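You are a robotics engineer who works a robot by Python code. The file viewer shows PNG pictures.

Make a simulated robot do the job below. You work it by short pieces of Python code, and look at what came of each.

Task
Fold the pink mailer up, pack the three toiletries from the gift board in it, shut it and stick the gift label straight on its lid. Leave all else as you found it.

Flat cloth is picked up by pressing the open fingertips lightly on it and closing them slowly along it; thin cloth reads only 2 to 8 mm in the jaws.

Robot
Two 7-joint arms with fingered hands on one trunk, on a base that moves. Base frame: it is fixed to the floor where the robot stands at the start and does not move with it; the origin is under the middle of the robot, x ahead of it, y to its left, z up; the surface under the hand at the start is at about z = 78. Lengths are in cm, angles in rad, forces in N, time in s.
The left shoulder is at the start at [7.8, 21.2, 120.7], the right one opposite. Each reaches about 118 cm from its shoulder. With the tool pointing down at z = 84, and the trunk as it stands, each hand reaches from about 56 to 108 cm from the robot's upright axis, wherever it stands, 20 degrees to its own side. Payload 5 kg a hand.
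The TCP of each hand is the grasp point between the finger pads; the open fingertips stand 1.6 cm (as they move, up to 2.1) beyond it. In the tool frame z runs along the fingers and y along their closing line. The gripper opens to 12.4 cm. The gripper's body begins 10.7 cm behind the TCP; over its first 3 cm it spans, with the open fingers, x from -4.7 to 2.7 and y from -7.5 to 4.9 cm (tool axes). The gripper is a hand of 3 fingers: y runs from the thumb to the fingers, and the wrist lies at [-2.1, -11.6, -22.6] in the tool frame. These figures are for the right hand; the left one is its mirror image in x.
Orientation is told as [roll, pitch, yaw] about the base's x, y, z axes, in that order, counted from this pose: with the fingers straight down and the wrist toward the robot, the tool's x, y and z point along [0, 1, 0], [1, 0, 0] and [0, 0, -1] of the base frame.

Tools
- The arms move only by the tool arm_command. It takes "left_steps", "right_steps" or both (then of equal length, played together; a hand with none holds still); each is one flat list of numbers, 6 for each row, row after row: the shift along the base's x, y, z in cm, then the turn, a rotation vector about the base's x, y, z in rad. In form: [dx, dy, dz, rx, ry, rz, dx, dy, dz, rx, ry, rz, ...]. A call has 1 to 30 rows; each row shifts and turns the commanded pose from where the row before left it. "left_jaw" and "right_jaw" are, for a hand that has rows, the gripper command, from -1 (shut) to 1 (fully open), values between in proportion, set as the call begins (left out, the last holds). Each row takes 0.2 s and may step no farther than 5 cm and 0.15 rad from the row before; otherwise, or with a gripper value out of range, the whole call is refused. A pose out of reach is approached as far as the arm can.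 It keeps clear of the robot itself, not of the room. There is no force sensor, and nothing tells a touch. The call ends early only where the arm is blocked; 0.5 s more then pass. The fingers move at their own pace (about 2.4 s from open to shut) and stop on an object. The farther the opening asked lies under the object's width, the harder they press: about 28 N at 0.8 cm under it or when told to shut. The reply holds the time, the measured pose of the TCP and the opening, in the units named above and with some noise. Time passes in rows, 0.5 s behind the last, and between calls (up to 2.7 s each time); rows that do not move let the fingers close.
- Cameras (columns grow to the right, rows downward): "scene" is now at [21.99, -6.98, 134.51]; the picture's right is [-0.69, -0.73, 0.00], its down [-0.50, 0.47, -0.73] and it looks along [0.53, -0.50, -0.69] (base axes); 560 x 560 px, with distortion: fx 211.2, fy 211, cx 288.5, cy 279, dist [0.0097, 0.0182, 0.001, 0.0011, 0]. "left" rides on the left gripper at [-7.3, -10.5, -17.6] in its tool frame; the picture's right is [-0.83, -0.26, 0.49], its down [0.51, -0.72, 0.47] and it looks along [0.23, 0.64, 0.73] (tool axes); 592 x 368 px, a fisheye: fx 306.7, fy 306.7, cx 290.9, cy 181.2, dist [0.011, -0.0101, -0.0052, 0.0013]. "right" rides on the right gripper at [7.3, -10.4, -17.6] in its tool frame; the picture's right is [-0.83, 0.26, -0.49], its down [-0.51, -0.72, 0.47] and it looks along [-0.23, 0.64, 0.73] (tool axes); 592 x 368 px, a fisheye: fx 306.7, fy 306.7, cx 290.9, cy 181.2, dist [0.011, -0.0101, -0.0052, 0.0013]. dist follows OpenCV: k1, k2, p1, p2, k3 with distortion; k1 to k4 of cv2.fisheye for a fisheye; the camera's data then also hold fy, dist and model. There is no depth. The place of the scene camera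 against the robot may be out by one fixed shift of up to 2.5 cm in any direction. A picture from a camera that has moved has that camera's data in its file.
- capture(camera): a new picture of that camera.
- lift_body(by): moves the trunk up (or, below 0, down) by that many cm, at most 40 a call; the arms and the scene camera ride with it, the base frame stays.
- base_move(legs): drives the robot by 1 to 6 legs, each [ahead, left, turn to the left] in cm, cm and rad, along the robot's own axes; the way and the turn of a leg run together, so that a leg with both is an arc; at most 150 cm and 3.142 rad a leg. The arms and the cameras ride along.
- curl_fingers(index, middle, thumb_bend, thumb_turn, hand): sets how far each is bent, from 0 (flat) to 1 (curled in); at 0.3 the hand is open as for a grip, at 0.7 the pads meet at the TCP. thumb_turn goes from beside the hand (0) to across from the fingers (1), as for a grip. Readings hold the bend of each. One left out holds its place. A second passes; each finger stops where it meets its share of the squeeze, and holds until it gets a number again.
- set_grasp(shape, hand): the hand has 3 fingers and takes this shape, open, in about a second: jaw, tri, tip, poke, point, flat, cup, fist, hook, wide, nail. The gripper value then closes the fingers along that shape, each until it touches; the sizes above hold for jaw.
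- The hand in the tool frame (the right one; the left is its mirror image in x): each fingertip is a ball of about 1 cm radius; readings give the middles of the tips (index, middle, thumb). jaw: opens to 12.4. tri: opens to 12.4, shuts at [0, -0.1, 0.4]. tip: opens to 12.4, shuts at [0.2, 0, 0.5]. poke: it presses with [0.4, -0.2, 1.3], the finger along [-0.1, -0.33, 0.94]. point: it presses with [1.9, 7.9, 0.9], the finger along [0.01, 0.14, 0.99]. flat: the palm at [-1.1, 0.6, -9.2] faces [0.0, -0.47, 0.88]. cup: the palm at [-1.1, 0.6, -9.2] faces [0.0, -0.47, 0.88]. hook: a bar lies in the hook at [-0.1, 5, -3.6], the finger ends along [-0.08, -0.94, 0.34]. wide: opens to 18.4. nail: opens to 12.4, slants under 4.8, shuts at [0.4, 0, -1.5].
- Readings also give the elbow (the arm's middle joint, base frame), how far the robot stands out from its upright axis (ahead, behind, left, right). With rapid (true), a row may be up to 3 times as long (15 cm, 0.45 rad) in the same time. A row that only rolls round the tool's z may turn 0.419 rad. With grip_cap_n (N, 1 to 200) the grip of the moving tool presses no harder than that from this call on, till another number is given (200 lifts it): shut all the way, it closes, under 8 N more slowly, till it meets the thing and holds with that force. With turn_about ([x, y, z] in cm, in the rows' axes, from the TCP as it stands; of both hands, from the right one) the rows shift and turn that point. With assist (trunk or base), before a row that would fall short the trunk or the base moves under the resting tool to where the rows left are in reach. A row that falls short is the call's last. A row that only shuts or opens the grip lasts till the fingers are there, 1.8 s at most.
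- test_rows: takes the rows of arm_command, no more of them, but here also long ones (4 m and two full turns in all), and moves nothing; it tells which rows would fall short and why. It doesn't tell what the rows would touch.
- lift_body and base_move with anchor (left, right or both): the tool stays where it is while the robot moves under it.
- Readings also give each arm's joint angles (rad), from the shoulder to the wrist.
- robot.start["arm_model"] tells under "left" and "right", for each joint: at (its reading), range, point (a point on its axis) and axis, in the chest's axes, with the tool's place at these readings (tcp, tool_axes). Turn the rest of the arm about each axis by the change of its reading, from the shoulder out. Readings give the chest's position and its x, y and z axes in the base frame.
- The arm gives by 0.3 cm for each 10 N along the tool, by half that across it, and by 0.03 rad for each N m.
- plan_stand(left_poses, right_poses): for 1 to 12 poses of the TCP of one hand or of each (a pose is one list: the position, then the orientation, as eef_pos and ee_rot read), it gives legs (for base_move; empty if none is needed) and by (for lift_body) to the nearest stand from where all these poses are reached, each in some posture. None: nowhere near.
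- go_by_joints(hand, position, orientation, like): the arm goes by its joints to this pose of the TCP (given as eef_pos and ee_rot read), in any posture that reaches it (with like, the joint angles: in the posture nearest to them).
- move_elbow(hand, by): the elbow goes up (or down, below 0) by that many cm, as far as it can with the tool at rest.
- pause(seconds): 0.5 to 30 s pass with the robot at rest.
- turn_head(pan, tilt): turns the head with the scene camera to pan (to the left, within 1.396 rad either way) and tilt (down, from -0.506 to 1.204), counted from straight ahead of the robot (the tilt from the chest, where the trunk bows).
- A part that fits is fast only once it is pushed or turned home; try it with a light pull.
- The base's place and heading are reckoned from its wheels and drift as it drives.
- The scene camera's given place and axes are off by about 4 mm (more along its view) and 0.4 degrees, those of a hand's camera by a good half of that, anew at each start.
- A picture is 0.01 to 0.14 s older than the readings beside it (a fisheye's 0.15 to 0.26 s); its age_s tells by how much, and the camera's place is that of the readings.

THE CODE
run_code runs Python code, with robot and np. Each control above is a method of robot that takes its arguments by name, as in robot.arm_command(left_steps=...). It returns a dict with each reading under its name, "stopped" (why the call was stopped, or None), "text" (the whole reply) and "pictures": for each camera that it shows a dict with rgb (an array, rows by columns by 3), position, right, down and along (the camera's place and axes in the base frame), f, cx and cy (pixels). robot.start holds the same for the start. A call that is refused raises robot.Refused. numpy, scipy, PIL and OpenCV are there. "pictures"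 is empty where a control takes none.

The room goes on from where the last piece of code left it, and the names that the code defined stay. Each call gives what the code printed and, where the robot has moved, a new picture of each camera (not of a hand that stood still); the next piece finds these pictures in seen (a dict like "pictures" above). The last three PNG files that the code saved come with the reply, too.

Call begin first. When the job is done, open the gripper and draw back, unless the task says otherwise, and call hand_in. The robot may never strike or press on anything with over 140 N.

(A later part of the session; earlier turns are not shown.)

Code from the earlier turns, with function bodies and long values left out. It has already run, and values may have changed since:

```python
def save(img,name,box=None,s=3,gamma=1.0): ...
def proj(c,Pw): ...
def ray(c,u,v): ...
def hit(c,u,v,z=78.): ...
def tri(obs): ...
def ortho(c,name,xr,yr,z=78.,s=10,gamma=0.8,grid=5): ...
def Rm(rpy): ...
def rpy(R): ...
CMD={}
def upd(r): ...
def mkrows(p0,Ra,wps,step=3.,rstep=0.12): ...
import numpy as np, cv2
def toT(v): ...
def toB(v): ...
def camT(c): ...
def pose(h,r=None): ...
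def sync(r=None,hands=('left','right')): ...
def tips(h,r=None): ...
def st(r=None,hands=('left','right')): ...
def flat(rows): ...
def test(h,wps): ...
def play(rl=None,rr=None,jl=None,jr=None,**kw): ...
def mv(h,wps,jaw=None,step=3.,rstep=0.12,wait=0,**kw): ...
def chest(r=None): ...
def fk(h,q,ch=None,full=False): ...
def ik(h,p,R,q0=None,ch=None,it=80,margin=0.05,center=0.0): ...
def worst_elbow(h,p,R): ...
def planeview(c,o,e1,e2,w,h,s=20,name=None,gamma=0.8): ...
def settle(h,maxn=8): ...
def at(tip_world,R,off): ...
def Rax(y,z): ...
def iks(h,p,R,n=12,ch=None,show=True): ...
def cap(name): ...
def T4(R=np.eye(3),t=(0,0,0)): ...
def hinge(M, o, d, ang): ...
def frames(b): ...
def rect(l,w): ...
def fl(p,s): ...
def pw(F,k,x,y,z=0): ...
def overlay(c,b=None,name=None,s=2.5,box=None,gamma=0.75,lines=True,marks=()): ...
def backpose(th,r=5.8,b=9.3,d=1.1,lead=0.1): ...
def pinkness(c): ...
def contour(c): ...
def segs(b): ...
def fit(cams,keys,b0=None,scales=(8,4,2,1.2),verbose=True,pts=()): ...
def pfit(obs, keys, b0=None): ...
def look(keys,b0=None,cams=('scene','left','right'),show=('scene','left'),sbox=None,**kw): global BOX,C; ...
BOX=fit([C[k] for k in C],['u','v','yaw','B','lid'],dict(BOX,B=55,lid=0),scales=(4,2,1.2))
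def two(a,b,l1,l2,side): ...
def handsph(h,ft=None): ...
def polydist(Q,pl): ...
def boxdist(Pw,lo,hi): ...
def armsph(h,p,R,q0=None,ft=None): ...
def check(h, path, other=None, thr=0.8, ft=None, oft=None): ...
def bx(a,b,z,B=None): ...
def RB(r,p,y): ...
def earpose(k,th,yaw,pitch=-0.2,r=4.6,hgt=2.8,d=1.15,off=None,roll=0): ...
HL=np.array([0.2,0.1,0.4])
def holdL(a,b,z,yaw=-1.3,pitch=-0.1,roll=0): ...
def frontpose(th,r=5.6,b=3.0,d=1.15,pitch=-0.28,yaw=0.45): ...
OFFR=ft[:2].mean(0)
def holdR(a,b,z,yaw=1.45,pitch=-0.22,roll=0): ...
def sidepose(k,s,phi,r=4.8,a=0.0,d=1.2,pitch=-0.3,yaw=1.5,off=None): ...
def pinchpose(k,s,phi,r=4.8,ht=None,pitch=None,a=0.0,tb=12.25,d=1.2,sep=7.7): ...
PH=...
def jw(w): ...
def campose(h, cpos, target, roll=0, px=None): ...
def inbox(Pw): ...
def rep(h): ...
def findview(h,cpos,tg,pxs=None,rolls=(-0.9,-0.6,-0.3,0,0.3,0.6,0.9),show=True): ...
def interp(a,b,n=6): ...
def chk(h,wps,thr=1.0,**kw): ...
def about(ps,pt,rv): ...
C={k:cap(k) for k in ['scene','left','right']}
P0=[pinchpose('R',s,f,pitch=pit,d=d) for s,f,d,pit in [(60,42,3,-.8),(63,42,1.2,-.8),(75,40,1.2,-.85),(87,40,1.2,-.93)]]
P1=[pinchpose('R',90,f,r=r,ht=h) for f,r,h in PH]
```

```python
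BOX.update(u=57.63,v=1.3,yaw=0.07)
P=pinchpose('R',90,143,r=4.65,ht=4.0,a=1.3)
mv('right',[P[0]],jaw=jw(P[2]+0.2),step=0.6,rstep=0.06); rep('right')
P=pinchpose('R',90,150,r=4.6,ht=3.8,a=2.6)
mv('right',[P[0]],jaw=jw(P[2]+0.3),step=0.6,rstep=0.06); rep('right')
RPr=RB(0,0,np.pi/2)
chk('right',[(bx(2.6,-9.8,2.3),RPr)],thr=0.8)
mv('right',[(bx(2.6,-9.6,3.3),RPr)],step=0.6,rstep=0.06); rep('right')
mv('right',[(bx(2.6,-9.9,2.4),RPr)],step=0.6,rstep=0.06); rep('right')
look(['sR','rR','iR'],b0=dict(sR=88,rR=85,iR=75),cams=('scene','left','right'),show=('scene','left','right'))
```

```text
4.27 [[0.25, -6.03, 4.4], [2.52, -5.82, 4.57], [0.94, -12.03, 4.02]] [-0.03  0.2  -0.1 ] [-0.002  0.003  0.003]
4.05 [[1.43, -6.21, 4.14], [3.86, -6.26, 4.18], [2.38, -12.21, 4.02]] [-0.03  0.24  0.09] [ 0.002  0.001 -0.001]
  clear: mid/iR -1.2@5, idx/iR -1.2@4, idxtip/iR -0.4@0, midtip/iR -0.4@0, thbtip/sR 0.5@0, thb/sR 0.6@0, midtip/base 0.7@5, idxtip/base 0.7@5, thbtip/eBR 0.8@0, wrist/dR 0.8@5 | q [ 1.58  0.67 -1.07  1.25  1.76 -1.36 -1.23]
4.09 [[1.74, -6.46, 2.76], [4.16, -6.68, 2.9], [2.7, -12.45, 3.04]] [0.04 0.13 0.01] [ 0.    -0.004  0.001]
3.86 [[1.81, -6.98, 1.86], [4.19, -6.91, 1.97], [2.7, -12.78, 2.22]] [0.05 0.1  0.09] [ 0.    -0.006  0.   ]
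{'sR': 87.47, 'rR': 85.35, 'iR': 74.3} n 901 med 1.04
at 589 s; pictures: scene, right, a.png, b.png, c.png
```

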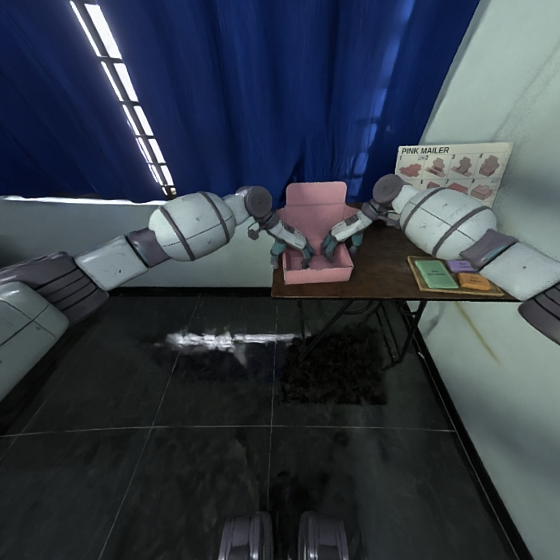

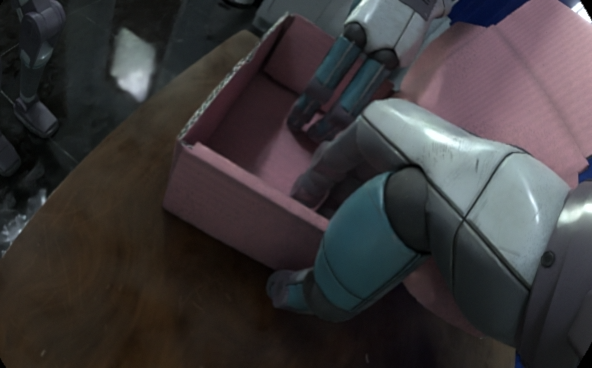

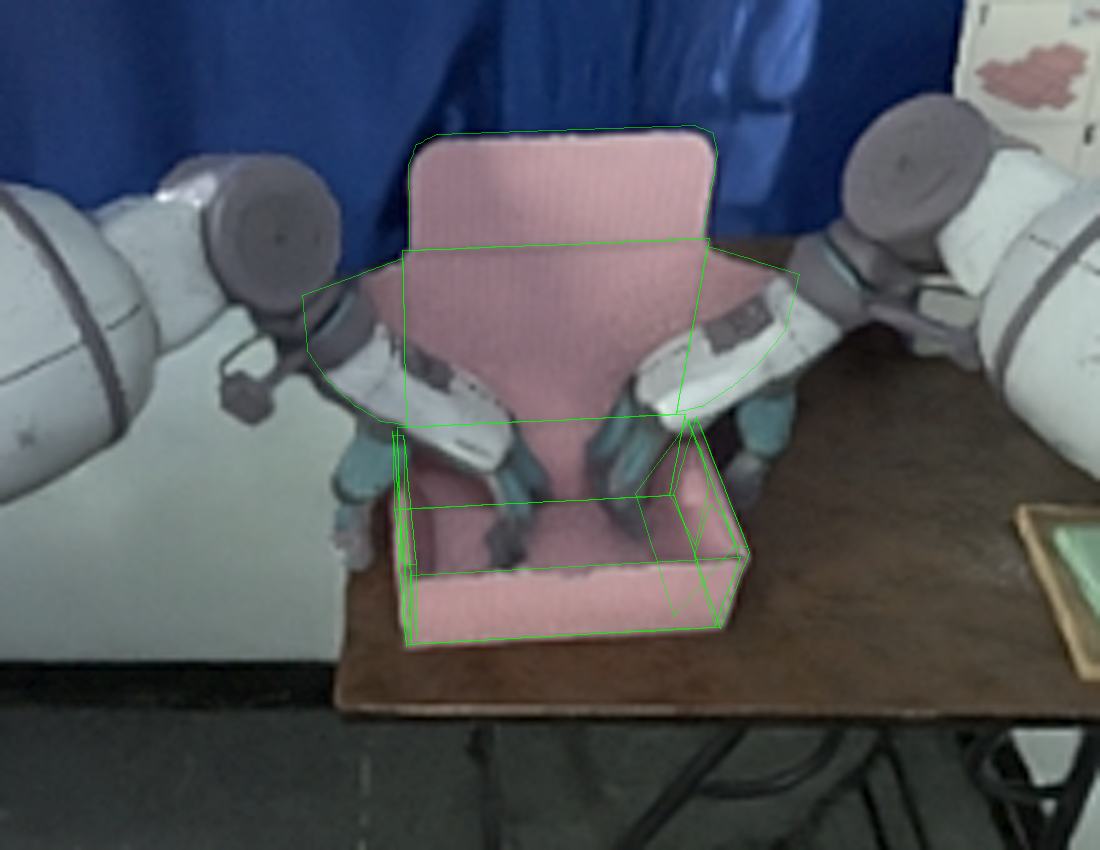

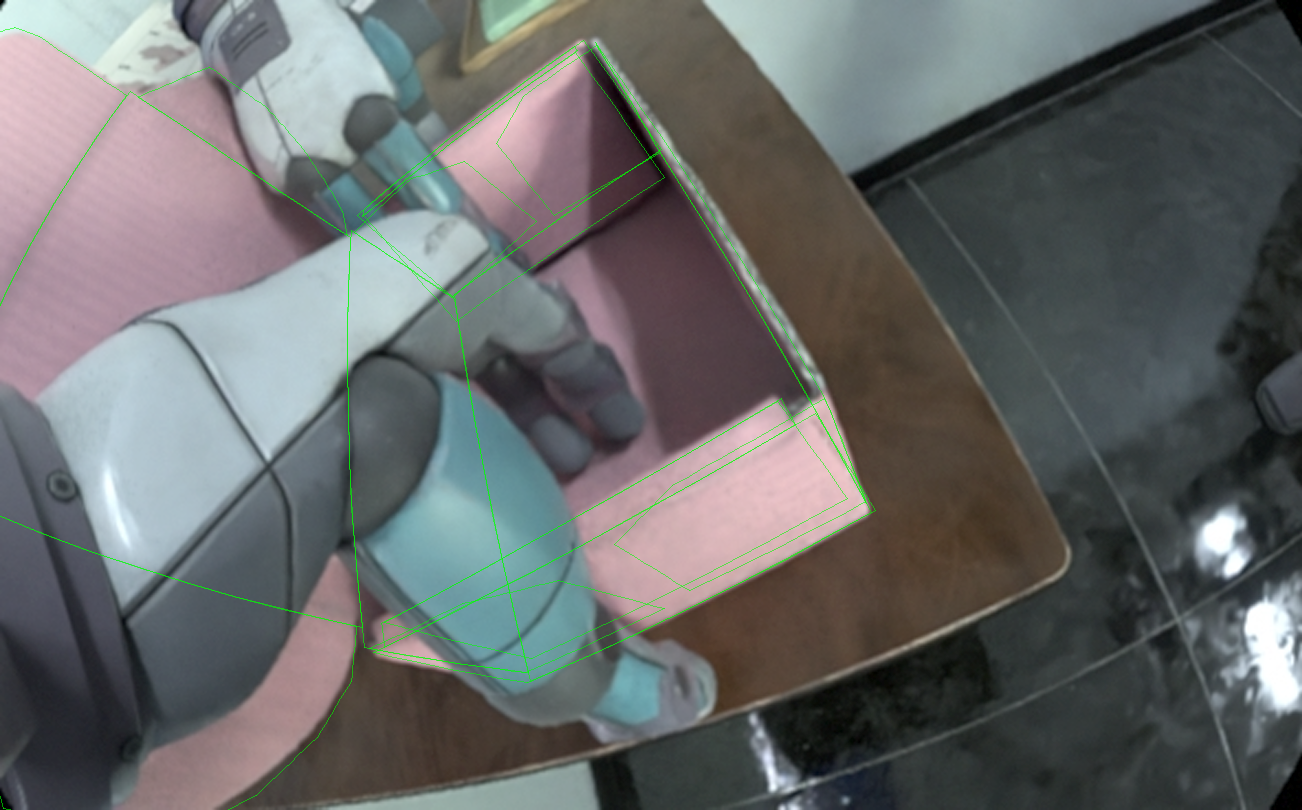

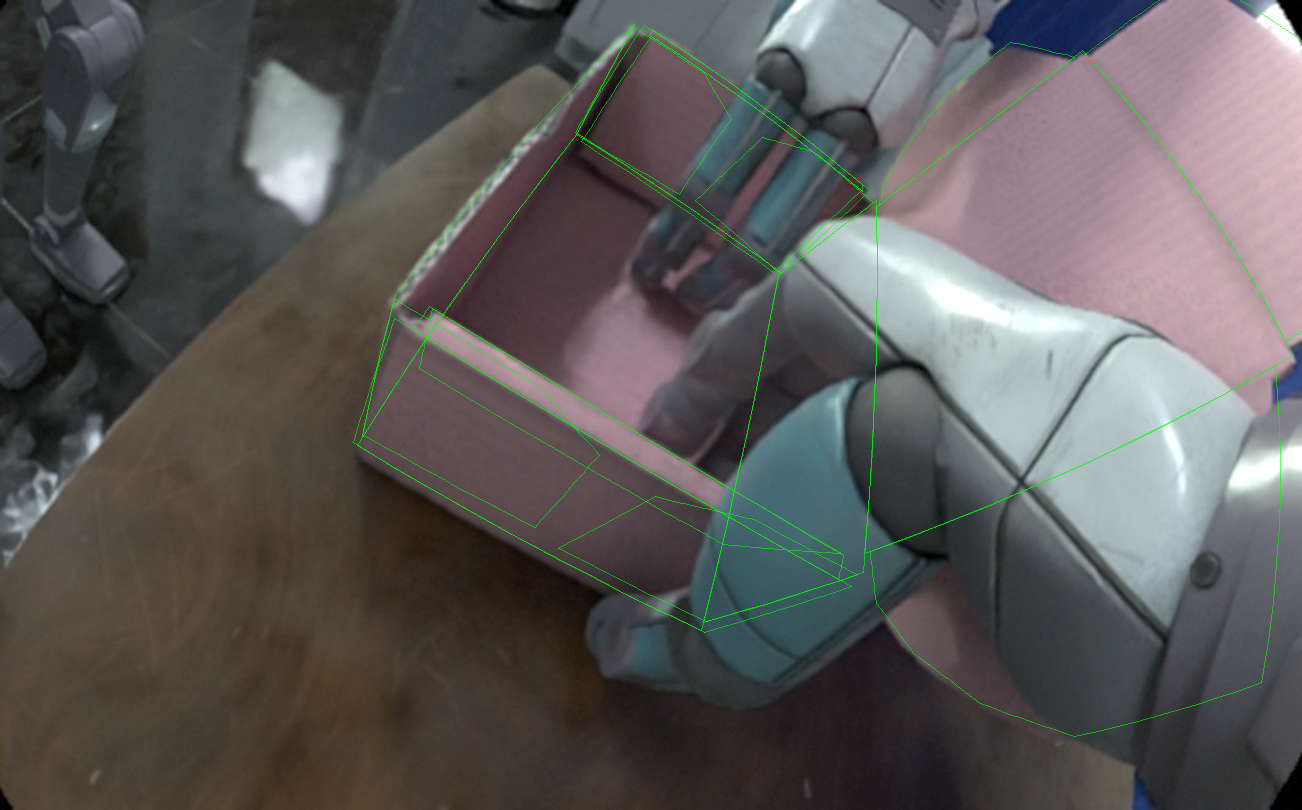

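```python
mv('right',[(bx(2.6,-10.3,2.3),RPr)],jaw=jw(3.0),step=0.3); settle('right'); rep('right')
mv('right',[(bx(2.6,-10.7,2.3),RPr)],jaw=-1,step=0.15); settle('right'); rep('right'); rep('left')
look(['sR','rR','iR'],b0=dict(sR=88,rR=85,iR=90),cams=('scene','left','right'),show=('scene','left','right'))
```

```text
3.02 [[1.65, -7.63, 1.82], [4.08, -7.62, 1.83], [2.57, -12.71, 1.93]] [-0.05  0.18  0.05] [-0.001 -0.004  0.001]
1.48 [[1.72, -9.23, 1.94], [4.19, -9.09, 1.91], [2.57, -11.6, 2.14]] [-0.07 -0.01 -0.09] [-0.004 -0.002  0.001]
7.91 [[-0.77, 3.48, 1.26], [1.72, 3.67, 1.34], [0.1, 13.65, 2.06]] [-0.35 -0.32  0.77] [-0.018 -0.004  0.002]
{'sR': 89.59, 'rR': 70.01, 'iR': 102.94} n 957 med 1.26
at 596 s; pictures: scene, right, a.png, b.png, c.png
```

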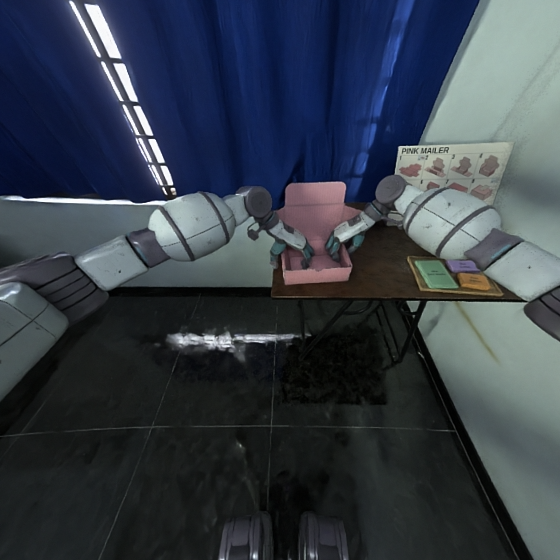

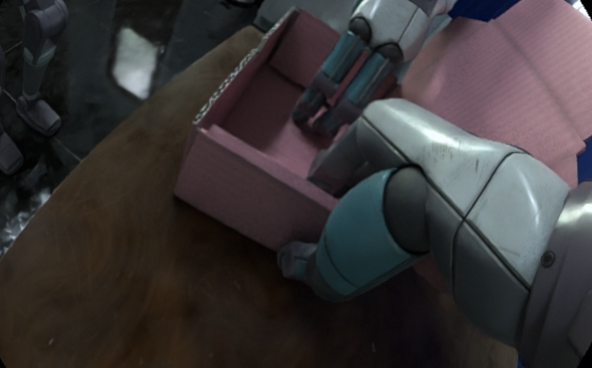

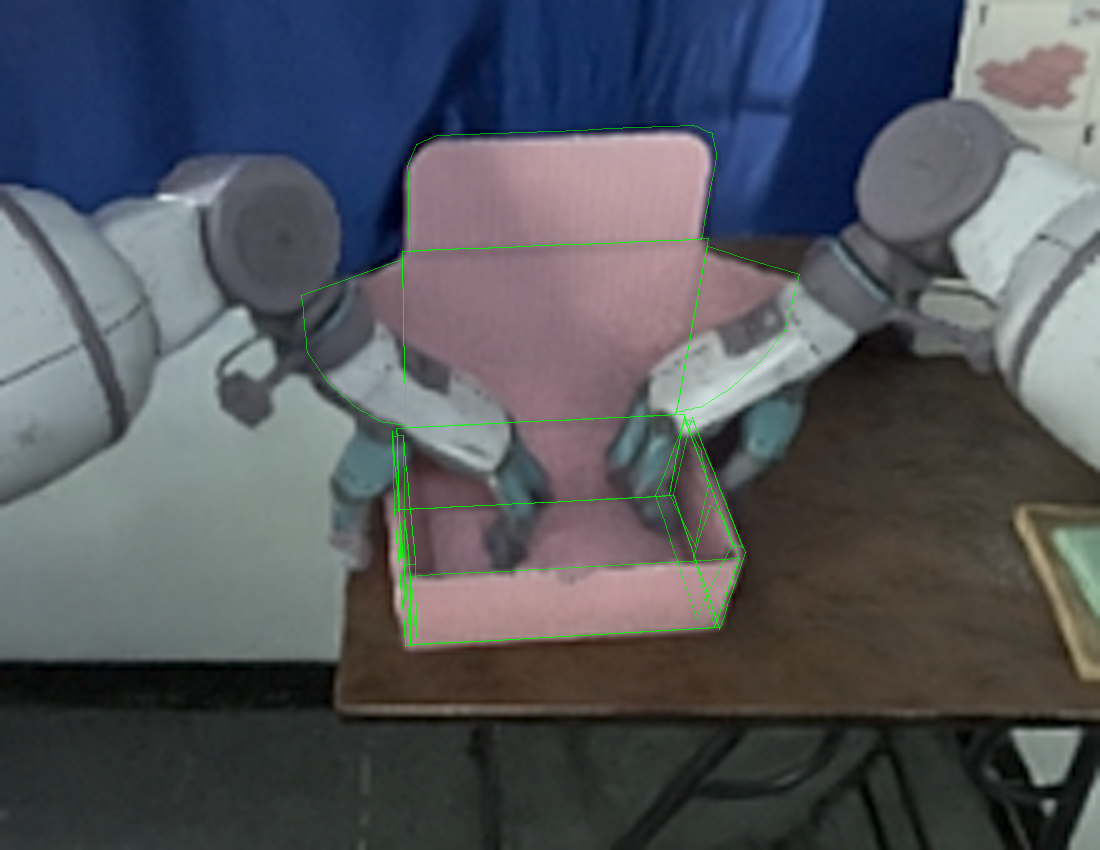

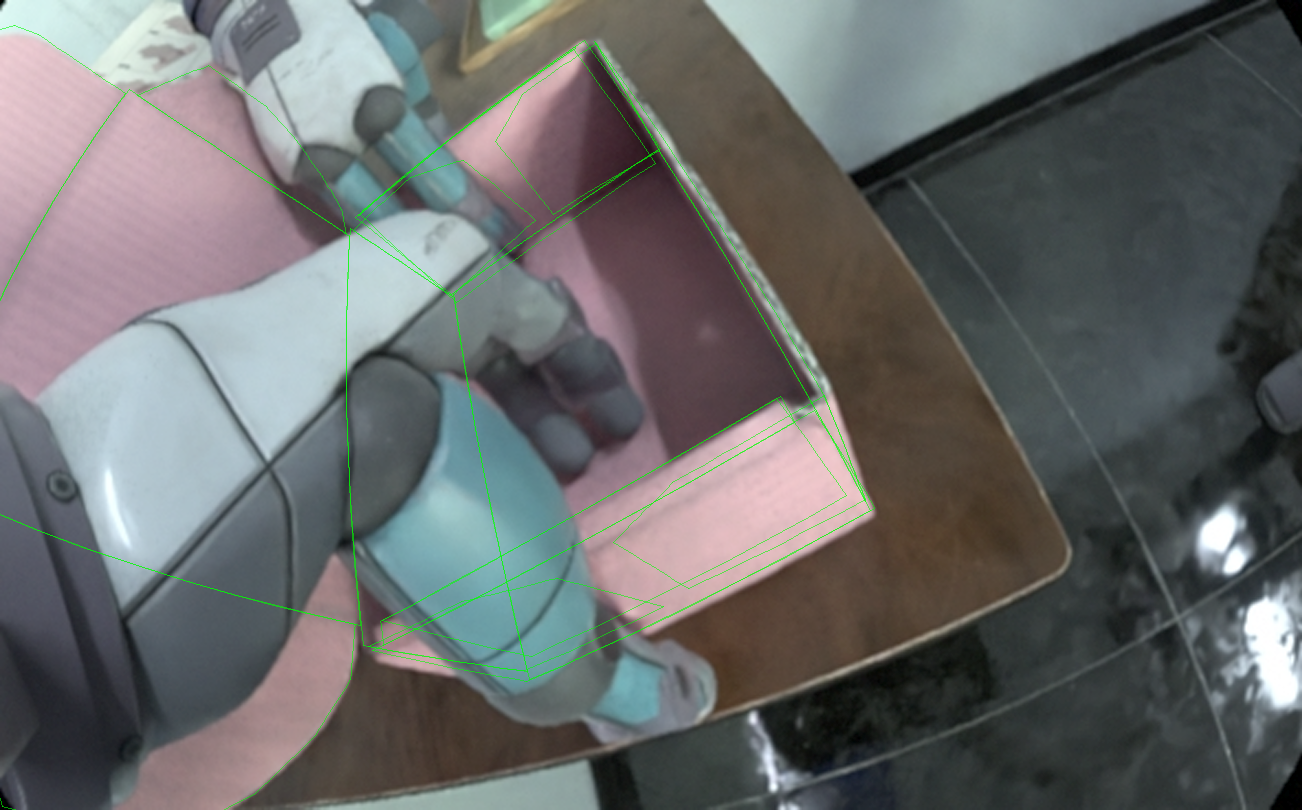

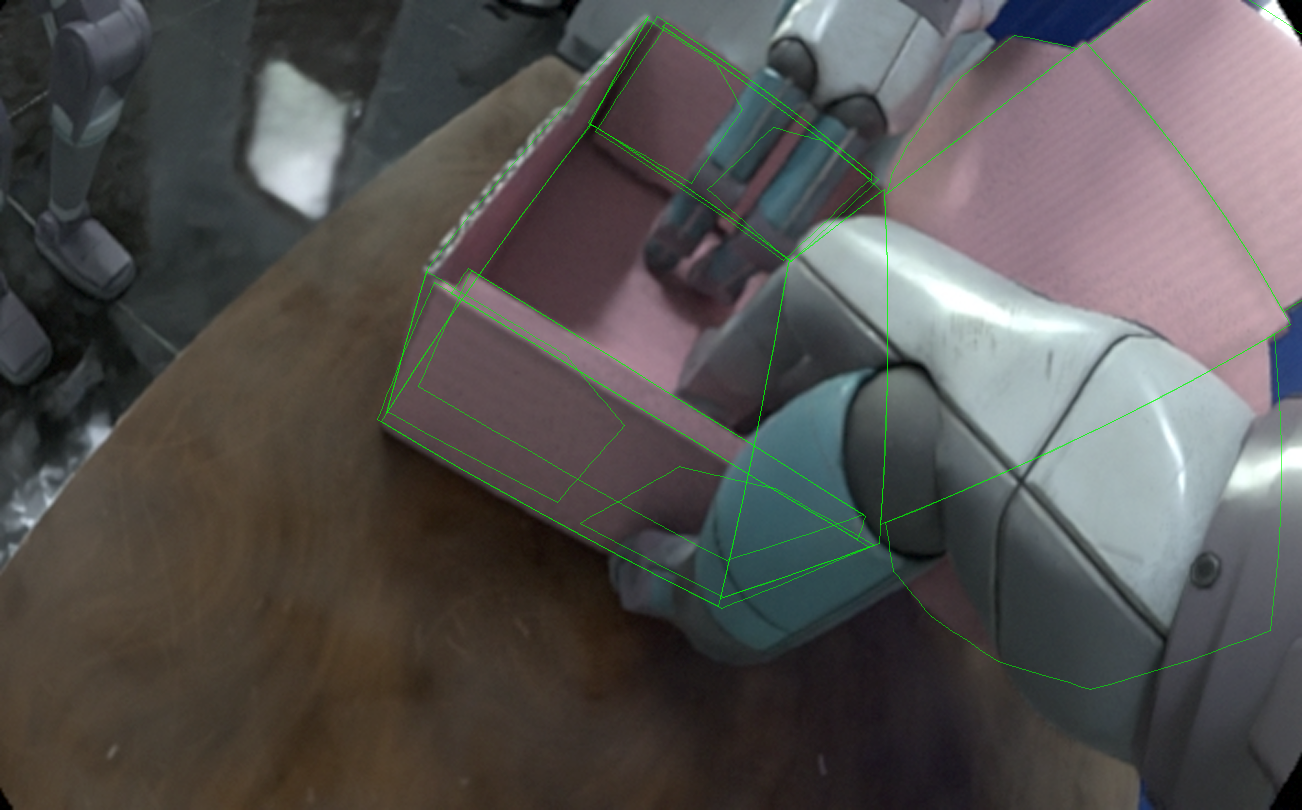

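```python
BOX.update(sR=90,rR=85,iR=95)
print(HL, OFFR)
for yaw,pitch,roll in [(-1.3,-0.1,0),(-1.3,-0.25,0),(-1.0,-0.25,0),(-1.3,-0.25,0.2),(-1.3,-0.25,-0.2),(-0.8,-0.2,0)]:
    w=holdL(-4.3,-10.2,7.6,yaw,pitch,roll)
    print(yaw,pitch,roll,np.round(w[0],1),worst_elbow('left',*w))
    check('left',[(w,BOX)],thr=2.0,ft=np.array([[-0.8,1,0.5],[1.6,1,.5],[0,-1.1,.4]]))
```

```text
[0.2 0.1 0.4] [-0.335  7.065  0.39 ]
-1.3 -0.1 0 [53.8 -9.1 86.1] (np.float64(-9.4), np.float64(70.6))
  clear: midtip/sR -0.9@0, midtip/rR -0.9@0, mid/other -0.6@0, idxtip/sR -0.5@0, idxtip/rR -0.5@0, midtip/eFR -0.4@0, midtip/iR -0.4@0, thbtip/rR -0.2@0, thbtip/iR -0.2@0, idxtip/eFR -0.0@0, idxtip/iR 0.2@0, thbtip/eFR 0.3@0, mid/sR 0.4@0, mid/rR 0.4@0, thbtip/sR 0.6@0, idx/sR 0.6@0, thb/rR 0.6@0, idx/rR 0.6@0, mid/iR 0.6@0, thb/iR 0.6@0, mid/eFR 0.8@0, palm/other 0.8@0, idx/eFR 1.0@0, idx/iR 1.0@0, thb/eFR 1.1@0, thb/sR 1.2@0, thbtip/F 1.4@0, idxtip/F 1.4@0, thb/F 1.5@0, midtip/other 1.6@0, idx/other 1.8@0, idx/F 1.9@0 | q [ 1.66  0.3  -1.28  1.55  1.21 -0.97 -0.07]
-1.3 -0.25 0 [53.8 -9.1 86.1] (np.float64(-9.1), np.float64(69.0))
  clear: midtip/sR -0.7@0, midtip/rR -0.7@0, idxtip/sR -0.4@0, idxtip/rR -0.4@0, midtip/eFR -0.3@0, midtip/iR -0.3@0, thbtip/rR -0.2@0, thbtip/iR -0.2@0, idxtip/eFR 0.0@0, mid/other 0.1@0, thbtip/eFR 0.2@0, idxtip/iR 0.3@0, thbtip/sR 0.5@0, mid/sR 0.6@0, mid/rR 0.6@0, thb/rR 0.6@0, thb/iR 0.6@0, idx/sR 0.7@0, idx/rR 0.7@0, mid/iR 0.7@0, mid/eFR 0.9@0, idx/iR 1.0@0, thb/eFR 1.1@0, idx/eFR 1.1@0, thb/sR 1.2@0, thb/F 1.3@0, thbtip/F 1.4@0, idxtip/F 1.4@0, midtip/other 1.5@0, palm/other 1.7@0, idx/F 1.9@0 | q [ 1.59  0.35 -1.23  1.61  1.2  -0.83 -0.12]
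-1.0 -0.25 0 [53.8 -9.1 86.1] (np.float64(-11.3), np.float64(65.6))
  clear: midtip/rR -0.8@0, midtip/iR -0.7@0, midtip/sR -0.4@0, thbtip/rR -0.4@0, thbtip/iR -0.4@0, midtip/eFR -0.3@0, idxtip/sR -0.3@0, idxtip/rR -0.3@0, thbtip/eFR -0.0@0, idxtip/eFR 0.2@0, mid/other 0.2@0, thbtip/sR 0.3@0, thb/rR 0.4@0, idxtip/iR 0.4@0, thb/iR 0.4@0, mid/rR 0.5@0, mid/iR 0.5@0, mid/sR 0.6@0, idx/sR 0.7@0, idx/rR 0.7@0, thb/F 0.9@0, mid/eFR 0.9@0, thb/eFR 0.9@0, thb/sR 1.0@0, thbtip/F 1.1@0, idx/eFR 1.1@0, idx/iR 1.1@0, palm/other 1.7@0, midtip/other 1.7@0, idxtip/F 1.8@0, idx/other 1.8@0 | q [ 1.55  0.35 -1.24  1.72  0.78 -0.91  0.39]
-1.3 -0.25 0.2 [53.7 -9.1 86. ] (np.float64(-11.1), np.float64(65.8))
  clear: idxtip/sR -0.5@0, midtip/rR -0.5@0, idxtip/rR -0.5@0, midtip/sR -0.4@0, thbtip/rR -0.2@0, midtip/iR -0.2@0, thbtip/iR -0.2@0, midtip/eFR -0.1@0, idxtip/eFR -0.0@0, thbtip/eFR 0.2@0, idxtip/iR 0.3@0, thbtip/sR 0.5@0, idx/sR 0.5@0, thb/rR 0.5@0, idx/rR 0.5@0, thb/iR 0.5@0, mid/sR 0.8@0, mid/rR 0.8@0, idx/eFR 0.9@0, mid/iR 0.9@0, idx/iR 0.9@0, thb/F 1.0@0, thb/eFR 1.0@0, mid/eFR 1.1@0, thb/sR 1.1@0, mid/other 1.2@0, thbtip/F 1.4@0, idxtip/F 1.4@0, midtip/other 1.6@0, idx/F 1.7@0 | q [ 1.58  0.36 -1.27  1.71  0.88 -0.84  0.04]
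-1.3 -0.25 -0.2 [53.9 -9.  86.1] (np.float64(-6.7), np.float64(72.7))
  clear: midtip/sR -1.0@0, midtip/rR -1.0@0, mid/other -1.0@0, midtip/eFR -0.5@0, idxtip/sR -0.3@0, idxtip/rR -0.3@0, midtip/iR -0.3@0, thbtip/rR -0.2@0, thbtip/iR -0.2@0, palm/other 0.0@0, idxtip/eFR 0.1@0, thbtip/eFR 0.2@0, mid/sR 0.3@0, mid/rR 0.3@0, idxtip/iR 0.3@0, mid/iR 0.4@0, thbtip/sR 0.5@0, mid/eFR 0.7@0, thb/rR 0.7@0, thb/iR 0.7@0, idx/sR 0.8@0, idx/rR 0.8@0, idx/iR 1.1@0, idx/other 1.1@0, thb/eFR 1.2@0, idx/eFR 1.2@0, thb/sR 1.3@0, thbtip/F 1.4@0, idxtip/F 1.4@0, thb/F 1.5@0, midtip/other 1.6@0 | q [ 1.57  0.32 -1.17  1.48  1.47 -0.89 -0.28]
-0.8 -0.2 0 [53.8 -9.2 86.1] (np.float64(-12.3), np.float64(64.8))
  clear: midtip/rR -0.8@0, midtip/iR -0.8@0, thbtip/rR -0.6@0, thbtip/iR -0.6@0, midtip/eFR -0.2@0, thbtip/eFR -0.2@0, midtip/sR -0.2@0, idxtip/sR -0.2@0, idxtip/rR -0.2@0, mid/other -0.1@0, idxtip/eFR 0.2@0, thbtip/sR 0.2@0, thb/rR 0.2@0, thb/iR 0.2@0, mid/rR 0.5@0, mid/iR 0.5@0, idxtip/iR 0.5@0, thb/eFR 0.7@0, mid/sR 0.7@0, idx/sR 0.7@0, idx/rR 0.7@0, thb/sR 0.8@0, thbtip/F 0.9@0, thb/F 0.9@0, mid/eFR 0.9@0, idx/eFR 1.1@0, idx/iR 1.1@0, idx/other 1.1@0, palm/other 1.2@0, midtip/other 1.6@0 | q [ 1.56  0.31 -1.25  1.74  0.61 -1.07  0.65]
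at 596 s; pictures: none, as the robot has not moved
```

```python
RPL=RB(0.15,-0.22,-1.5); OFP=np.array([-0.8,2.05,0.5])
FTL=np.array([[-0.8,2.05,0.5],[1.6,2.05,.5],[0,-2.05,.4]])
def pressL(z,a=-5.0,b=-10.25): return at(bx(a,b,z),RPL,OFP)
check('left',[(pressL(8.4),BOX)],thr=1.5,ft=FTL)
p0,R0_=CMD['left']
up=(p0+np.array([0,0,1.2]),R0_)
up2=(bx(-0.5,8.8,10.5),R0_)
chk('left',[up,up2],thr=1.0)
mv('left',[up],step=0.5); mv('left',[up2],step=1.5)
mv('left',[(bx(-3.5,4,11.5),RPL)],jaw=jw(2.1),step=2); settle('left'); rep('left')
chk('left',[pressL(11.0)],thr=1.5)
mv('left',[pressL(10.5)],step=2); rep('left'); rep('right')
look(['u','v','yaw'],show=('scene','left','right'))
```

```text
clear: idxtip/rR -0.1@0, idxtip/iR -0.1@0, idxtip/sR 0.1@0, idxtip/eFR 0.2@0, midtip/rR 0.2@0, midtip/iR 0.2@0, midtip/sR 0.5@0, midtip/eFR 0.7@0, mid/other 1.0@0, idx/rR 1.1@0, idx/iR 1.1@0, idx/sR 1.2@0, idxtip/F 1.4@0, idx/eFR 1.4@0, mid/rR 1.5@0, mid/iR 1.5@0 | q [ 1.61  0.38 -1.23  1.63  1.26 -0.86 -0.36]
  clear: idxtip/base -0.5@0, midtip/base -0.4@0, idxtip/table -0.3@0, midtip/table -0.2@0, thb/sL 0.5@0, thb/rL 0.5@0, mid/base 0.7@0, idx/base 0.7@0, thbtip/table 0.7@0, mid/table 0.9@0, idx/table 0.9@0 | q [ 1.72  0.51 -1.22  1.52  1.55 -1.24 -0.6 ]
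2.06 [[-4.43, 1.93, 11.43], [-1.93, 2.25, 11.78], [-3.8, 6.07, 10.71]] [-0.27  0.07  0.13] [0.003 0.003 0.001]
  clear: mid/other 0.6@3, midtip/other 0.7@3 | q [ 1.62  0.38 -1.2   1.65  1.26 -0.9  -0.34]
2.06 [[-5.3, -10.31, 10.45], [-2.81, -9.99, 10.8], [-4.68, -6.17, 9.73]] [-0.19 -0.1  -0.  ] [0.003 0.003 0.001]
1.31 [[1.81, -8.86, 2.0], [4.22, -8.89, 2.04], [2.6, -11.32, 2.06]] [0.09 0.34 0.  ] [-0.002 -0.     0.003]
{'u': 57.83, 'v': 1.29, 'yaw': 0.067} n 718 med 0.99
at 604 s; pictures: scene, left, a.png, b.png, c.png
```

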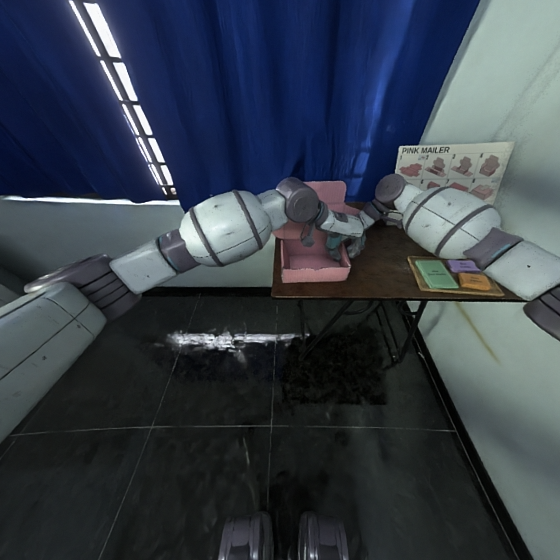

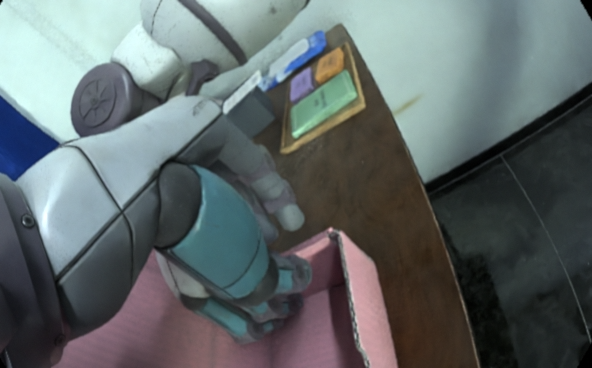

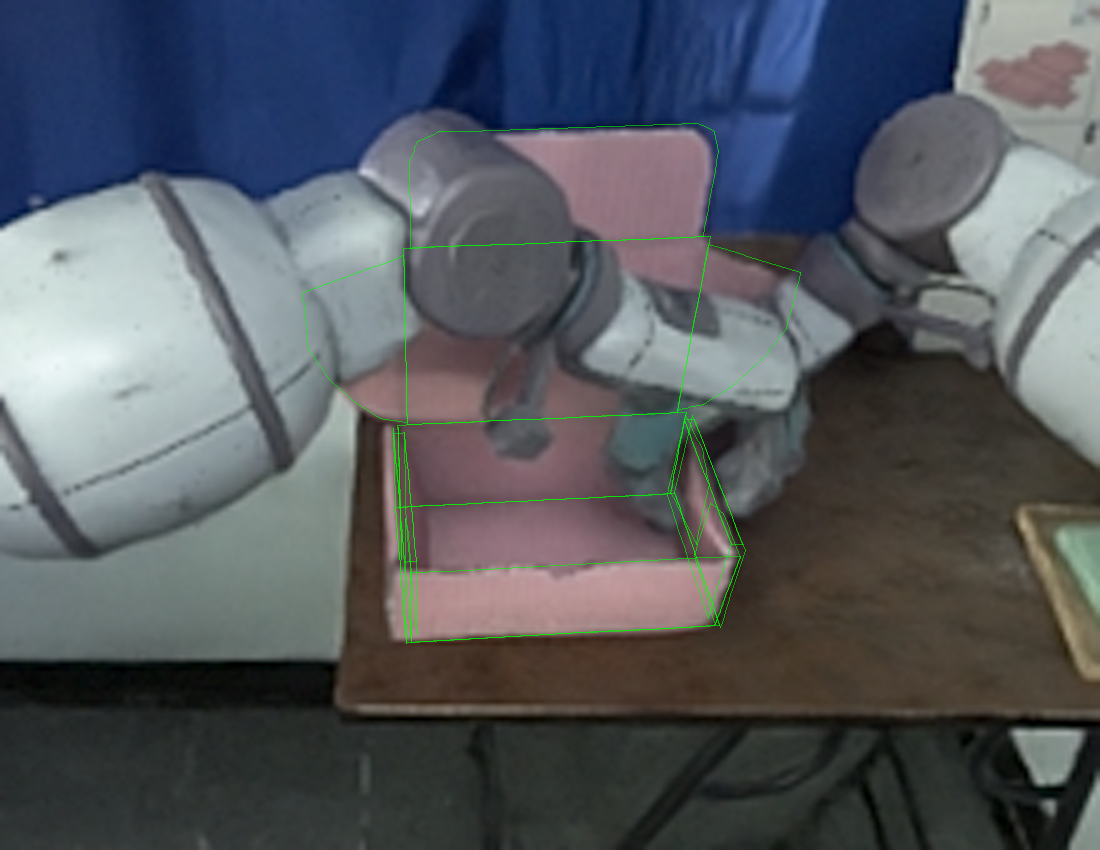

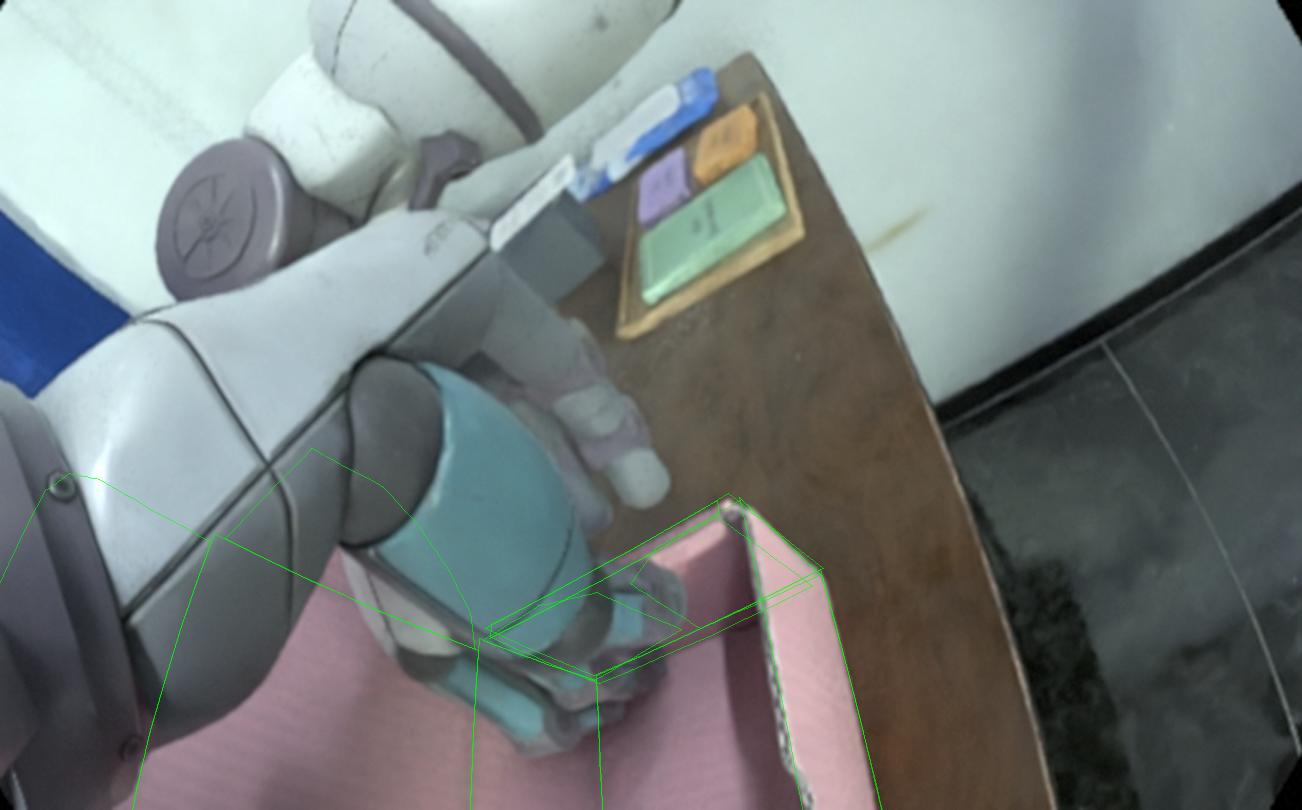

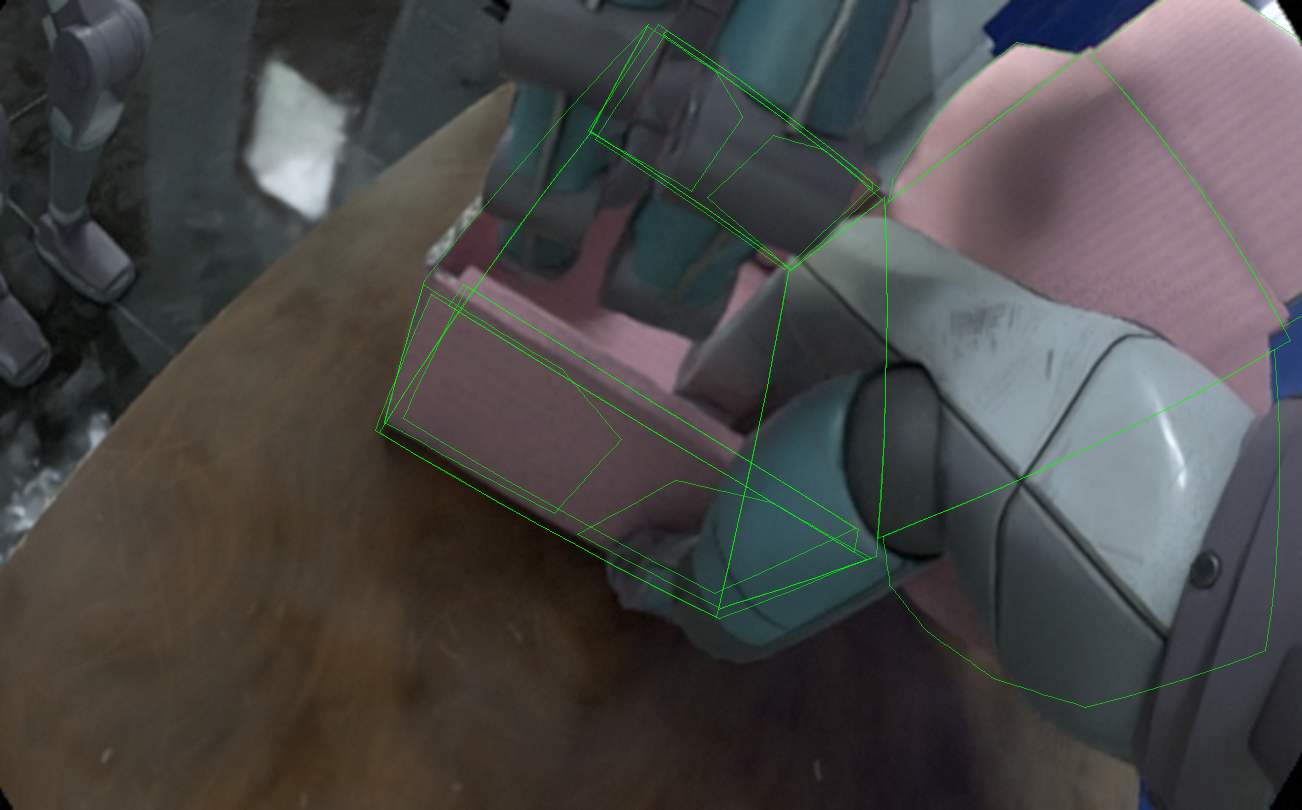

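```python
b=fit([C['left'],C['right'],C['scene']],['u','v','yaw','sR','rR'],dict(BOX,v=1.8,u=57.7))
print(b)
for (x,y) in [(470,268),(452,280),(432,272),(690,395),(735,445)]:
    print([np.round(inbox(hit(C['right'],x/2.2,y/2.2,z)),2) for z in (85.4,85.9)])
for (x,y) in [(735,498),(650,548),(655,560),(722,520)]:
    print([np.round(inbox(hit(C['left'],x/2.2,y/2.2,z)),2) for z in (85.4,85.9)])
overlay(C['right'],b,name='a.png',s=5,box=(160,80,400,260))
overlay(C['left'],b,name='b.png',s=6,box=(250,180,420,330))
```

```text
{'u': 57.82, 'v': 1.69, 'yaw': 0.06, 'sR': 91.88, 'rR': 76.14} n 753 med 0.8
{'u': 57.817, 'v': 1.69, 'yaw': 0.06, 'z': 78.1, 'F': 86, 'B': 85, 'lid': 0, 'tuck': 0, 'dL': 0, 'dR': 0, 'eFL': 90, 'eFR': 90, 'eBL': 88, 'eBR': 87, 'sL': 90, 'sR': 91.879, 'rL': 90, 'rR': 76.14, 'iL': 90, 'iR': 95}
[array([-6.51, -9.33,  7.3 ]), array([-6.45, -9.8 ,  7.8 ])]
[array([-6.69, -9.98,  7.3 ]), array([ -6.63, -10.42,   7.8 ])]
[array([ -7.21, -10.1 ,   7.3 ]), array([ -7.12, -10.54,   7.8 ])]
[array([ 0.12, -9.01,  7.3 ]), array([-0.09, -9.48,  7.8 ])]
[array([ 1.8 , -9.67,  7.3 ]), array([  1.52, -10.12,   7.8 ])]
[array([ -7.12, -10.42,   7.3 ]), array([-7.37, -9.97,  7.8 ])]
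[array([ -3.1 , -10.34,   7.3 ]), array([-3.47, -9.89,  7.8 ])]
[array([-3.28, -9.69,  7.3 ]), array([-3.64, -9.26,  7.8 ])]
[array([-6.42, -9.81,  7.3 ]), array([-6.7 , -9.38,  7.8 ])]
at 604 s; pictures: a.png, b.png
```

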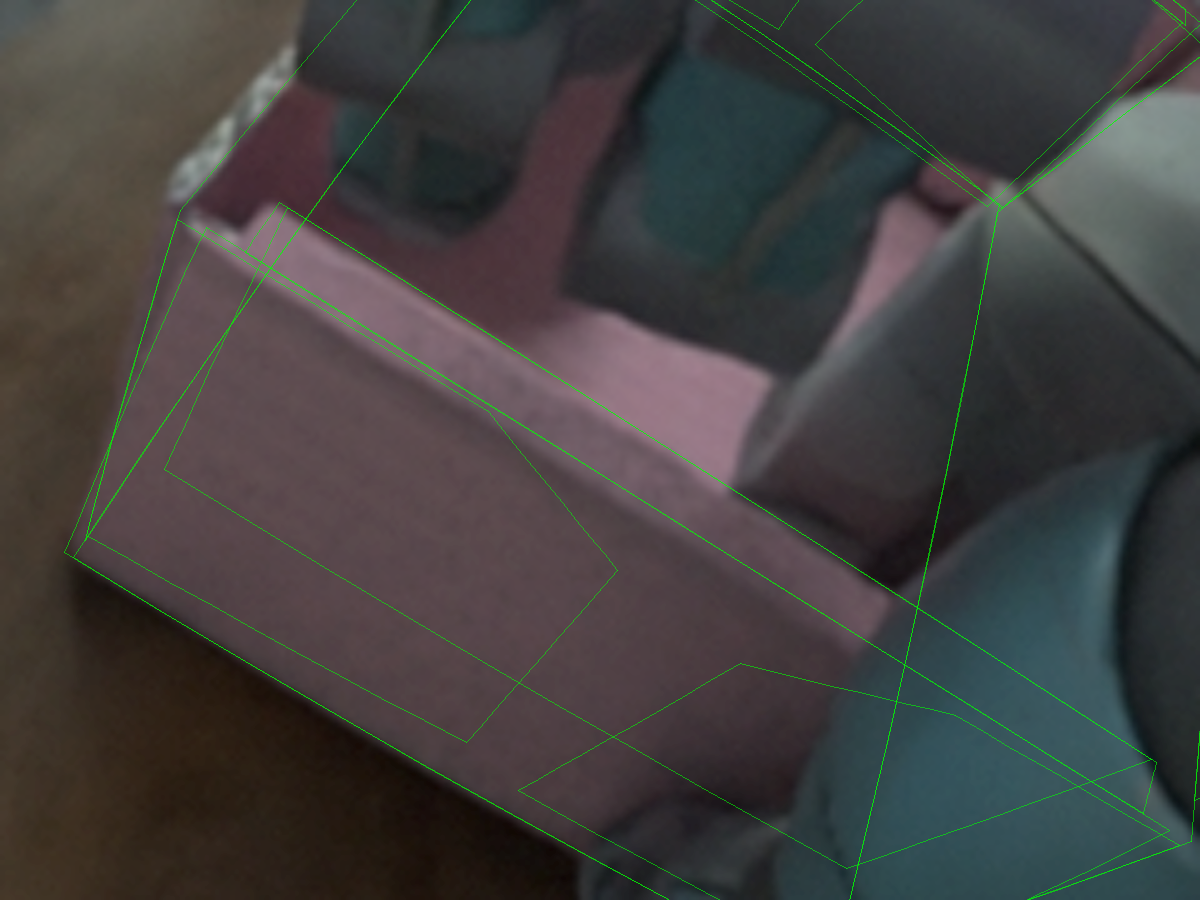

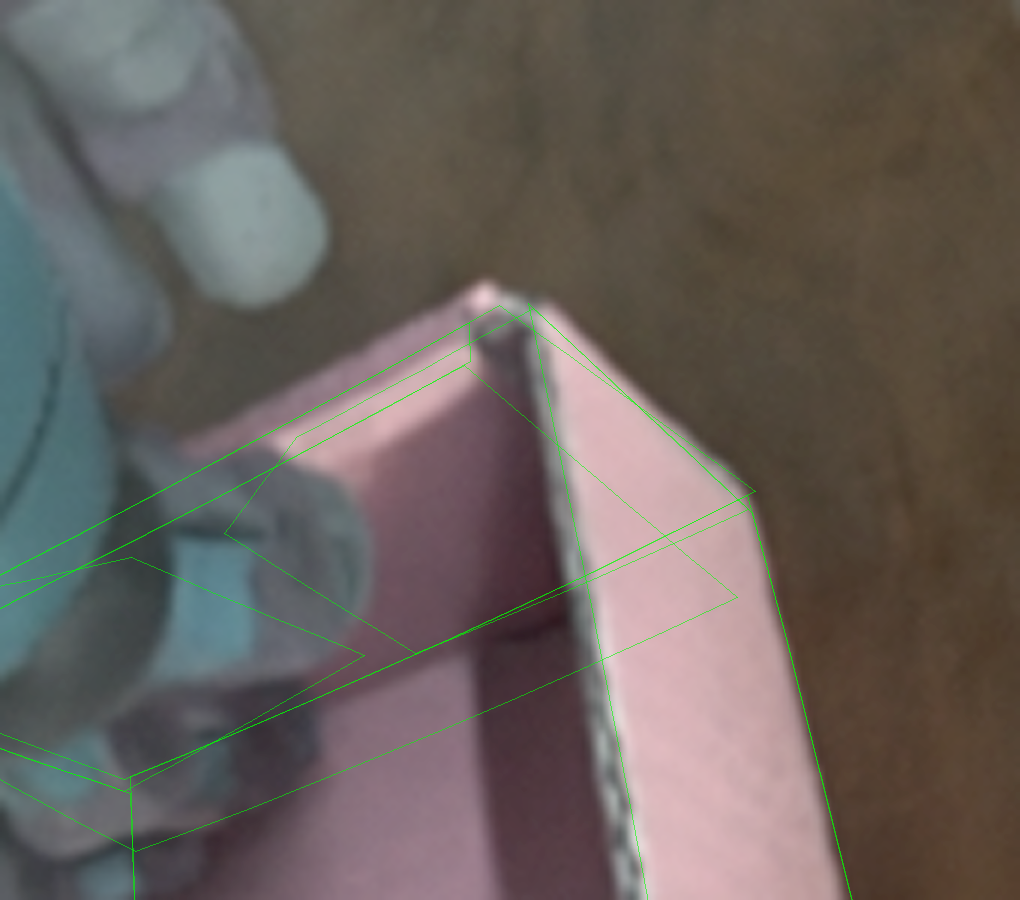

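```python
mv('left',[pressL(9.6,b=-9.9)],step=0.5); rep('left')
for z in (9.0,8.5,8.0):
    mv('left',[pressL(z,b=-9.9)],step=0.25); rep('left')
mv('right',[tuple(CMD['right'])],jaw=-1,grip_cap_n=8,wait=3); rep('right')
for z in (7.6,7.2):
    mv('left',[pressL(z,b=-9.9)],step=0.2); rep('left')
rep('right')
look(['u','v','yaw','sR','rR'],show=('scene','left','right'))
```

```text
2.06 [[-5.56, -9.88, 9.53], [-3.07, -9.55, 9.88], [-4.95, -5.74, 8.81]] [-0.45 -0.04 -0.02] [0.003 0.003 0.001]
2.06 [[-5.47, -9.73, 9.01], [-2.97, -9.4, 9.36], [-4.86, -5.59, 8.29]] [-0.37  0.12  0.06] [0.003 0.003 0.001]
2.06 [[-5.34, -10.01, 8.52], [-2.85, -9.69, 8.87], [-4.73, -5.88, 7.8]] [-0.23 -0.15  0.07] [0.003 0.003 0.001]
2.1 [[-5.4, -9.91, 8.37], [-2.93, -9.62, 8.81], [-4.8, -5.76, 7.67]] [-0.28 -0.05  0.4 ] [-0.006 -0.002 -0.003]
1.14 [[1.38, -8.81, 1.93], [4.03, -8.97, 2.1], [2.38, -11.54, 2.09]] [-0.07  0.16  0.07] [-0.002 -0.004  0.003]
2.12 [[-5.48, -10.01, 8.28], [-3.02, -9.54, 8.72], [-4.91, -5.85, 7.6]] [-0.39 -0.14  0.74] [-0.01  -0.005  0.001]
2.07 [[-5.43, -10.0, 8.29], [-3.15, -9.74, 8.8], [-4.85, -5.84, 7.59]] [-0.34 -0.13  1.14] [-0.015 -0.012  0.   ]
1.13 [[1.34, -8.82, 1.95], [3.99, -8.98, 2.12], [2.42, -11.53, 2.05]] [-0.1   0.15  0.09] [-0.002 -0.004  0.003]
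{'u': 57.96, 'v': 1.21, 'yaw': 0.056, 'sR': 96.86, 'rR': 79.03} n 837 med 1.01
at 610 s; pictures: scene, left, a.png, b.png, c.png
```

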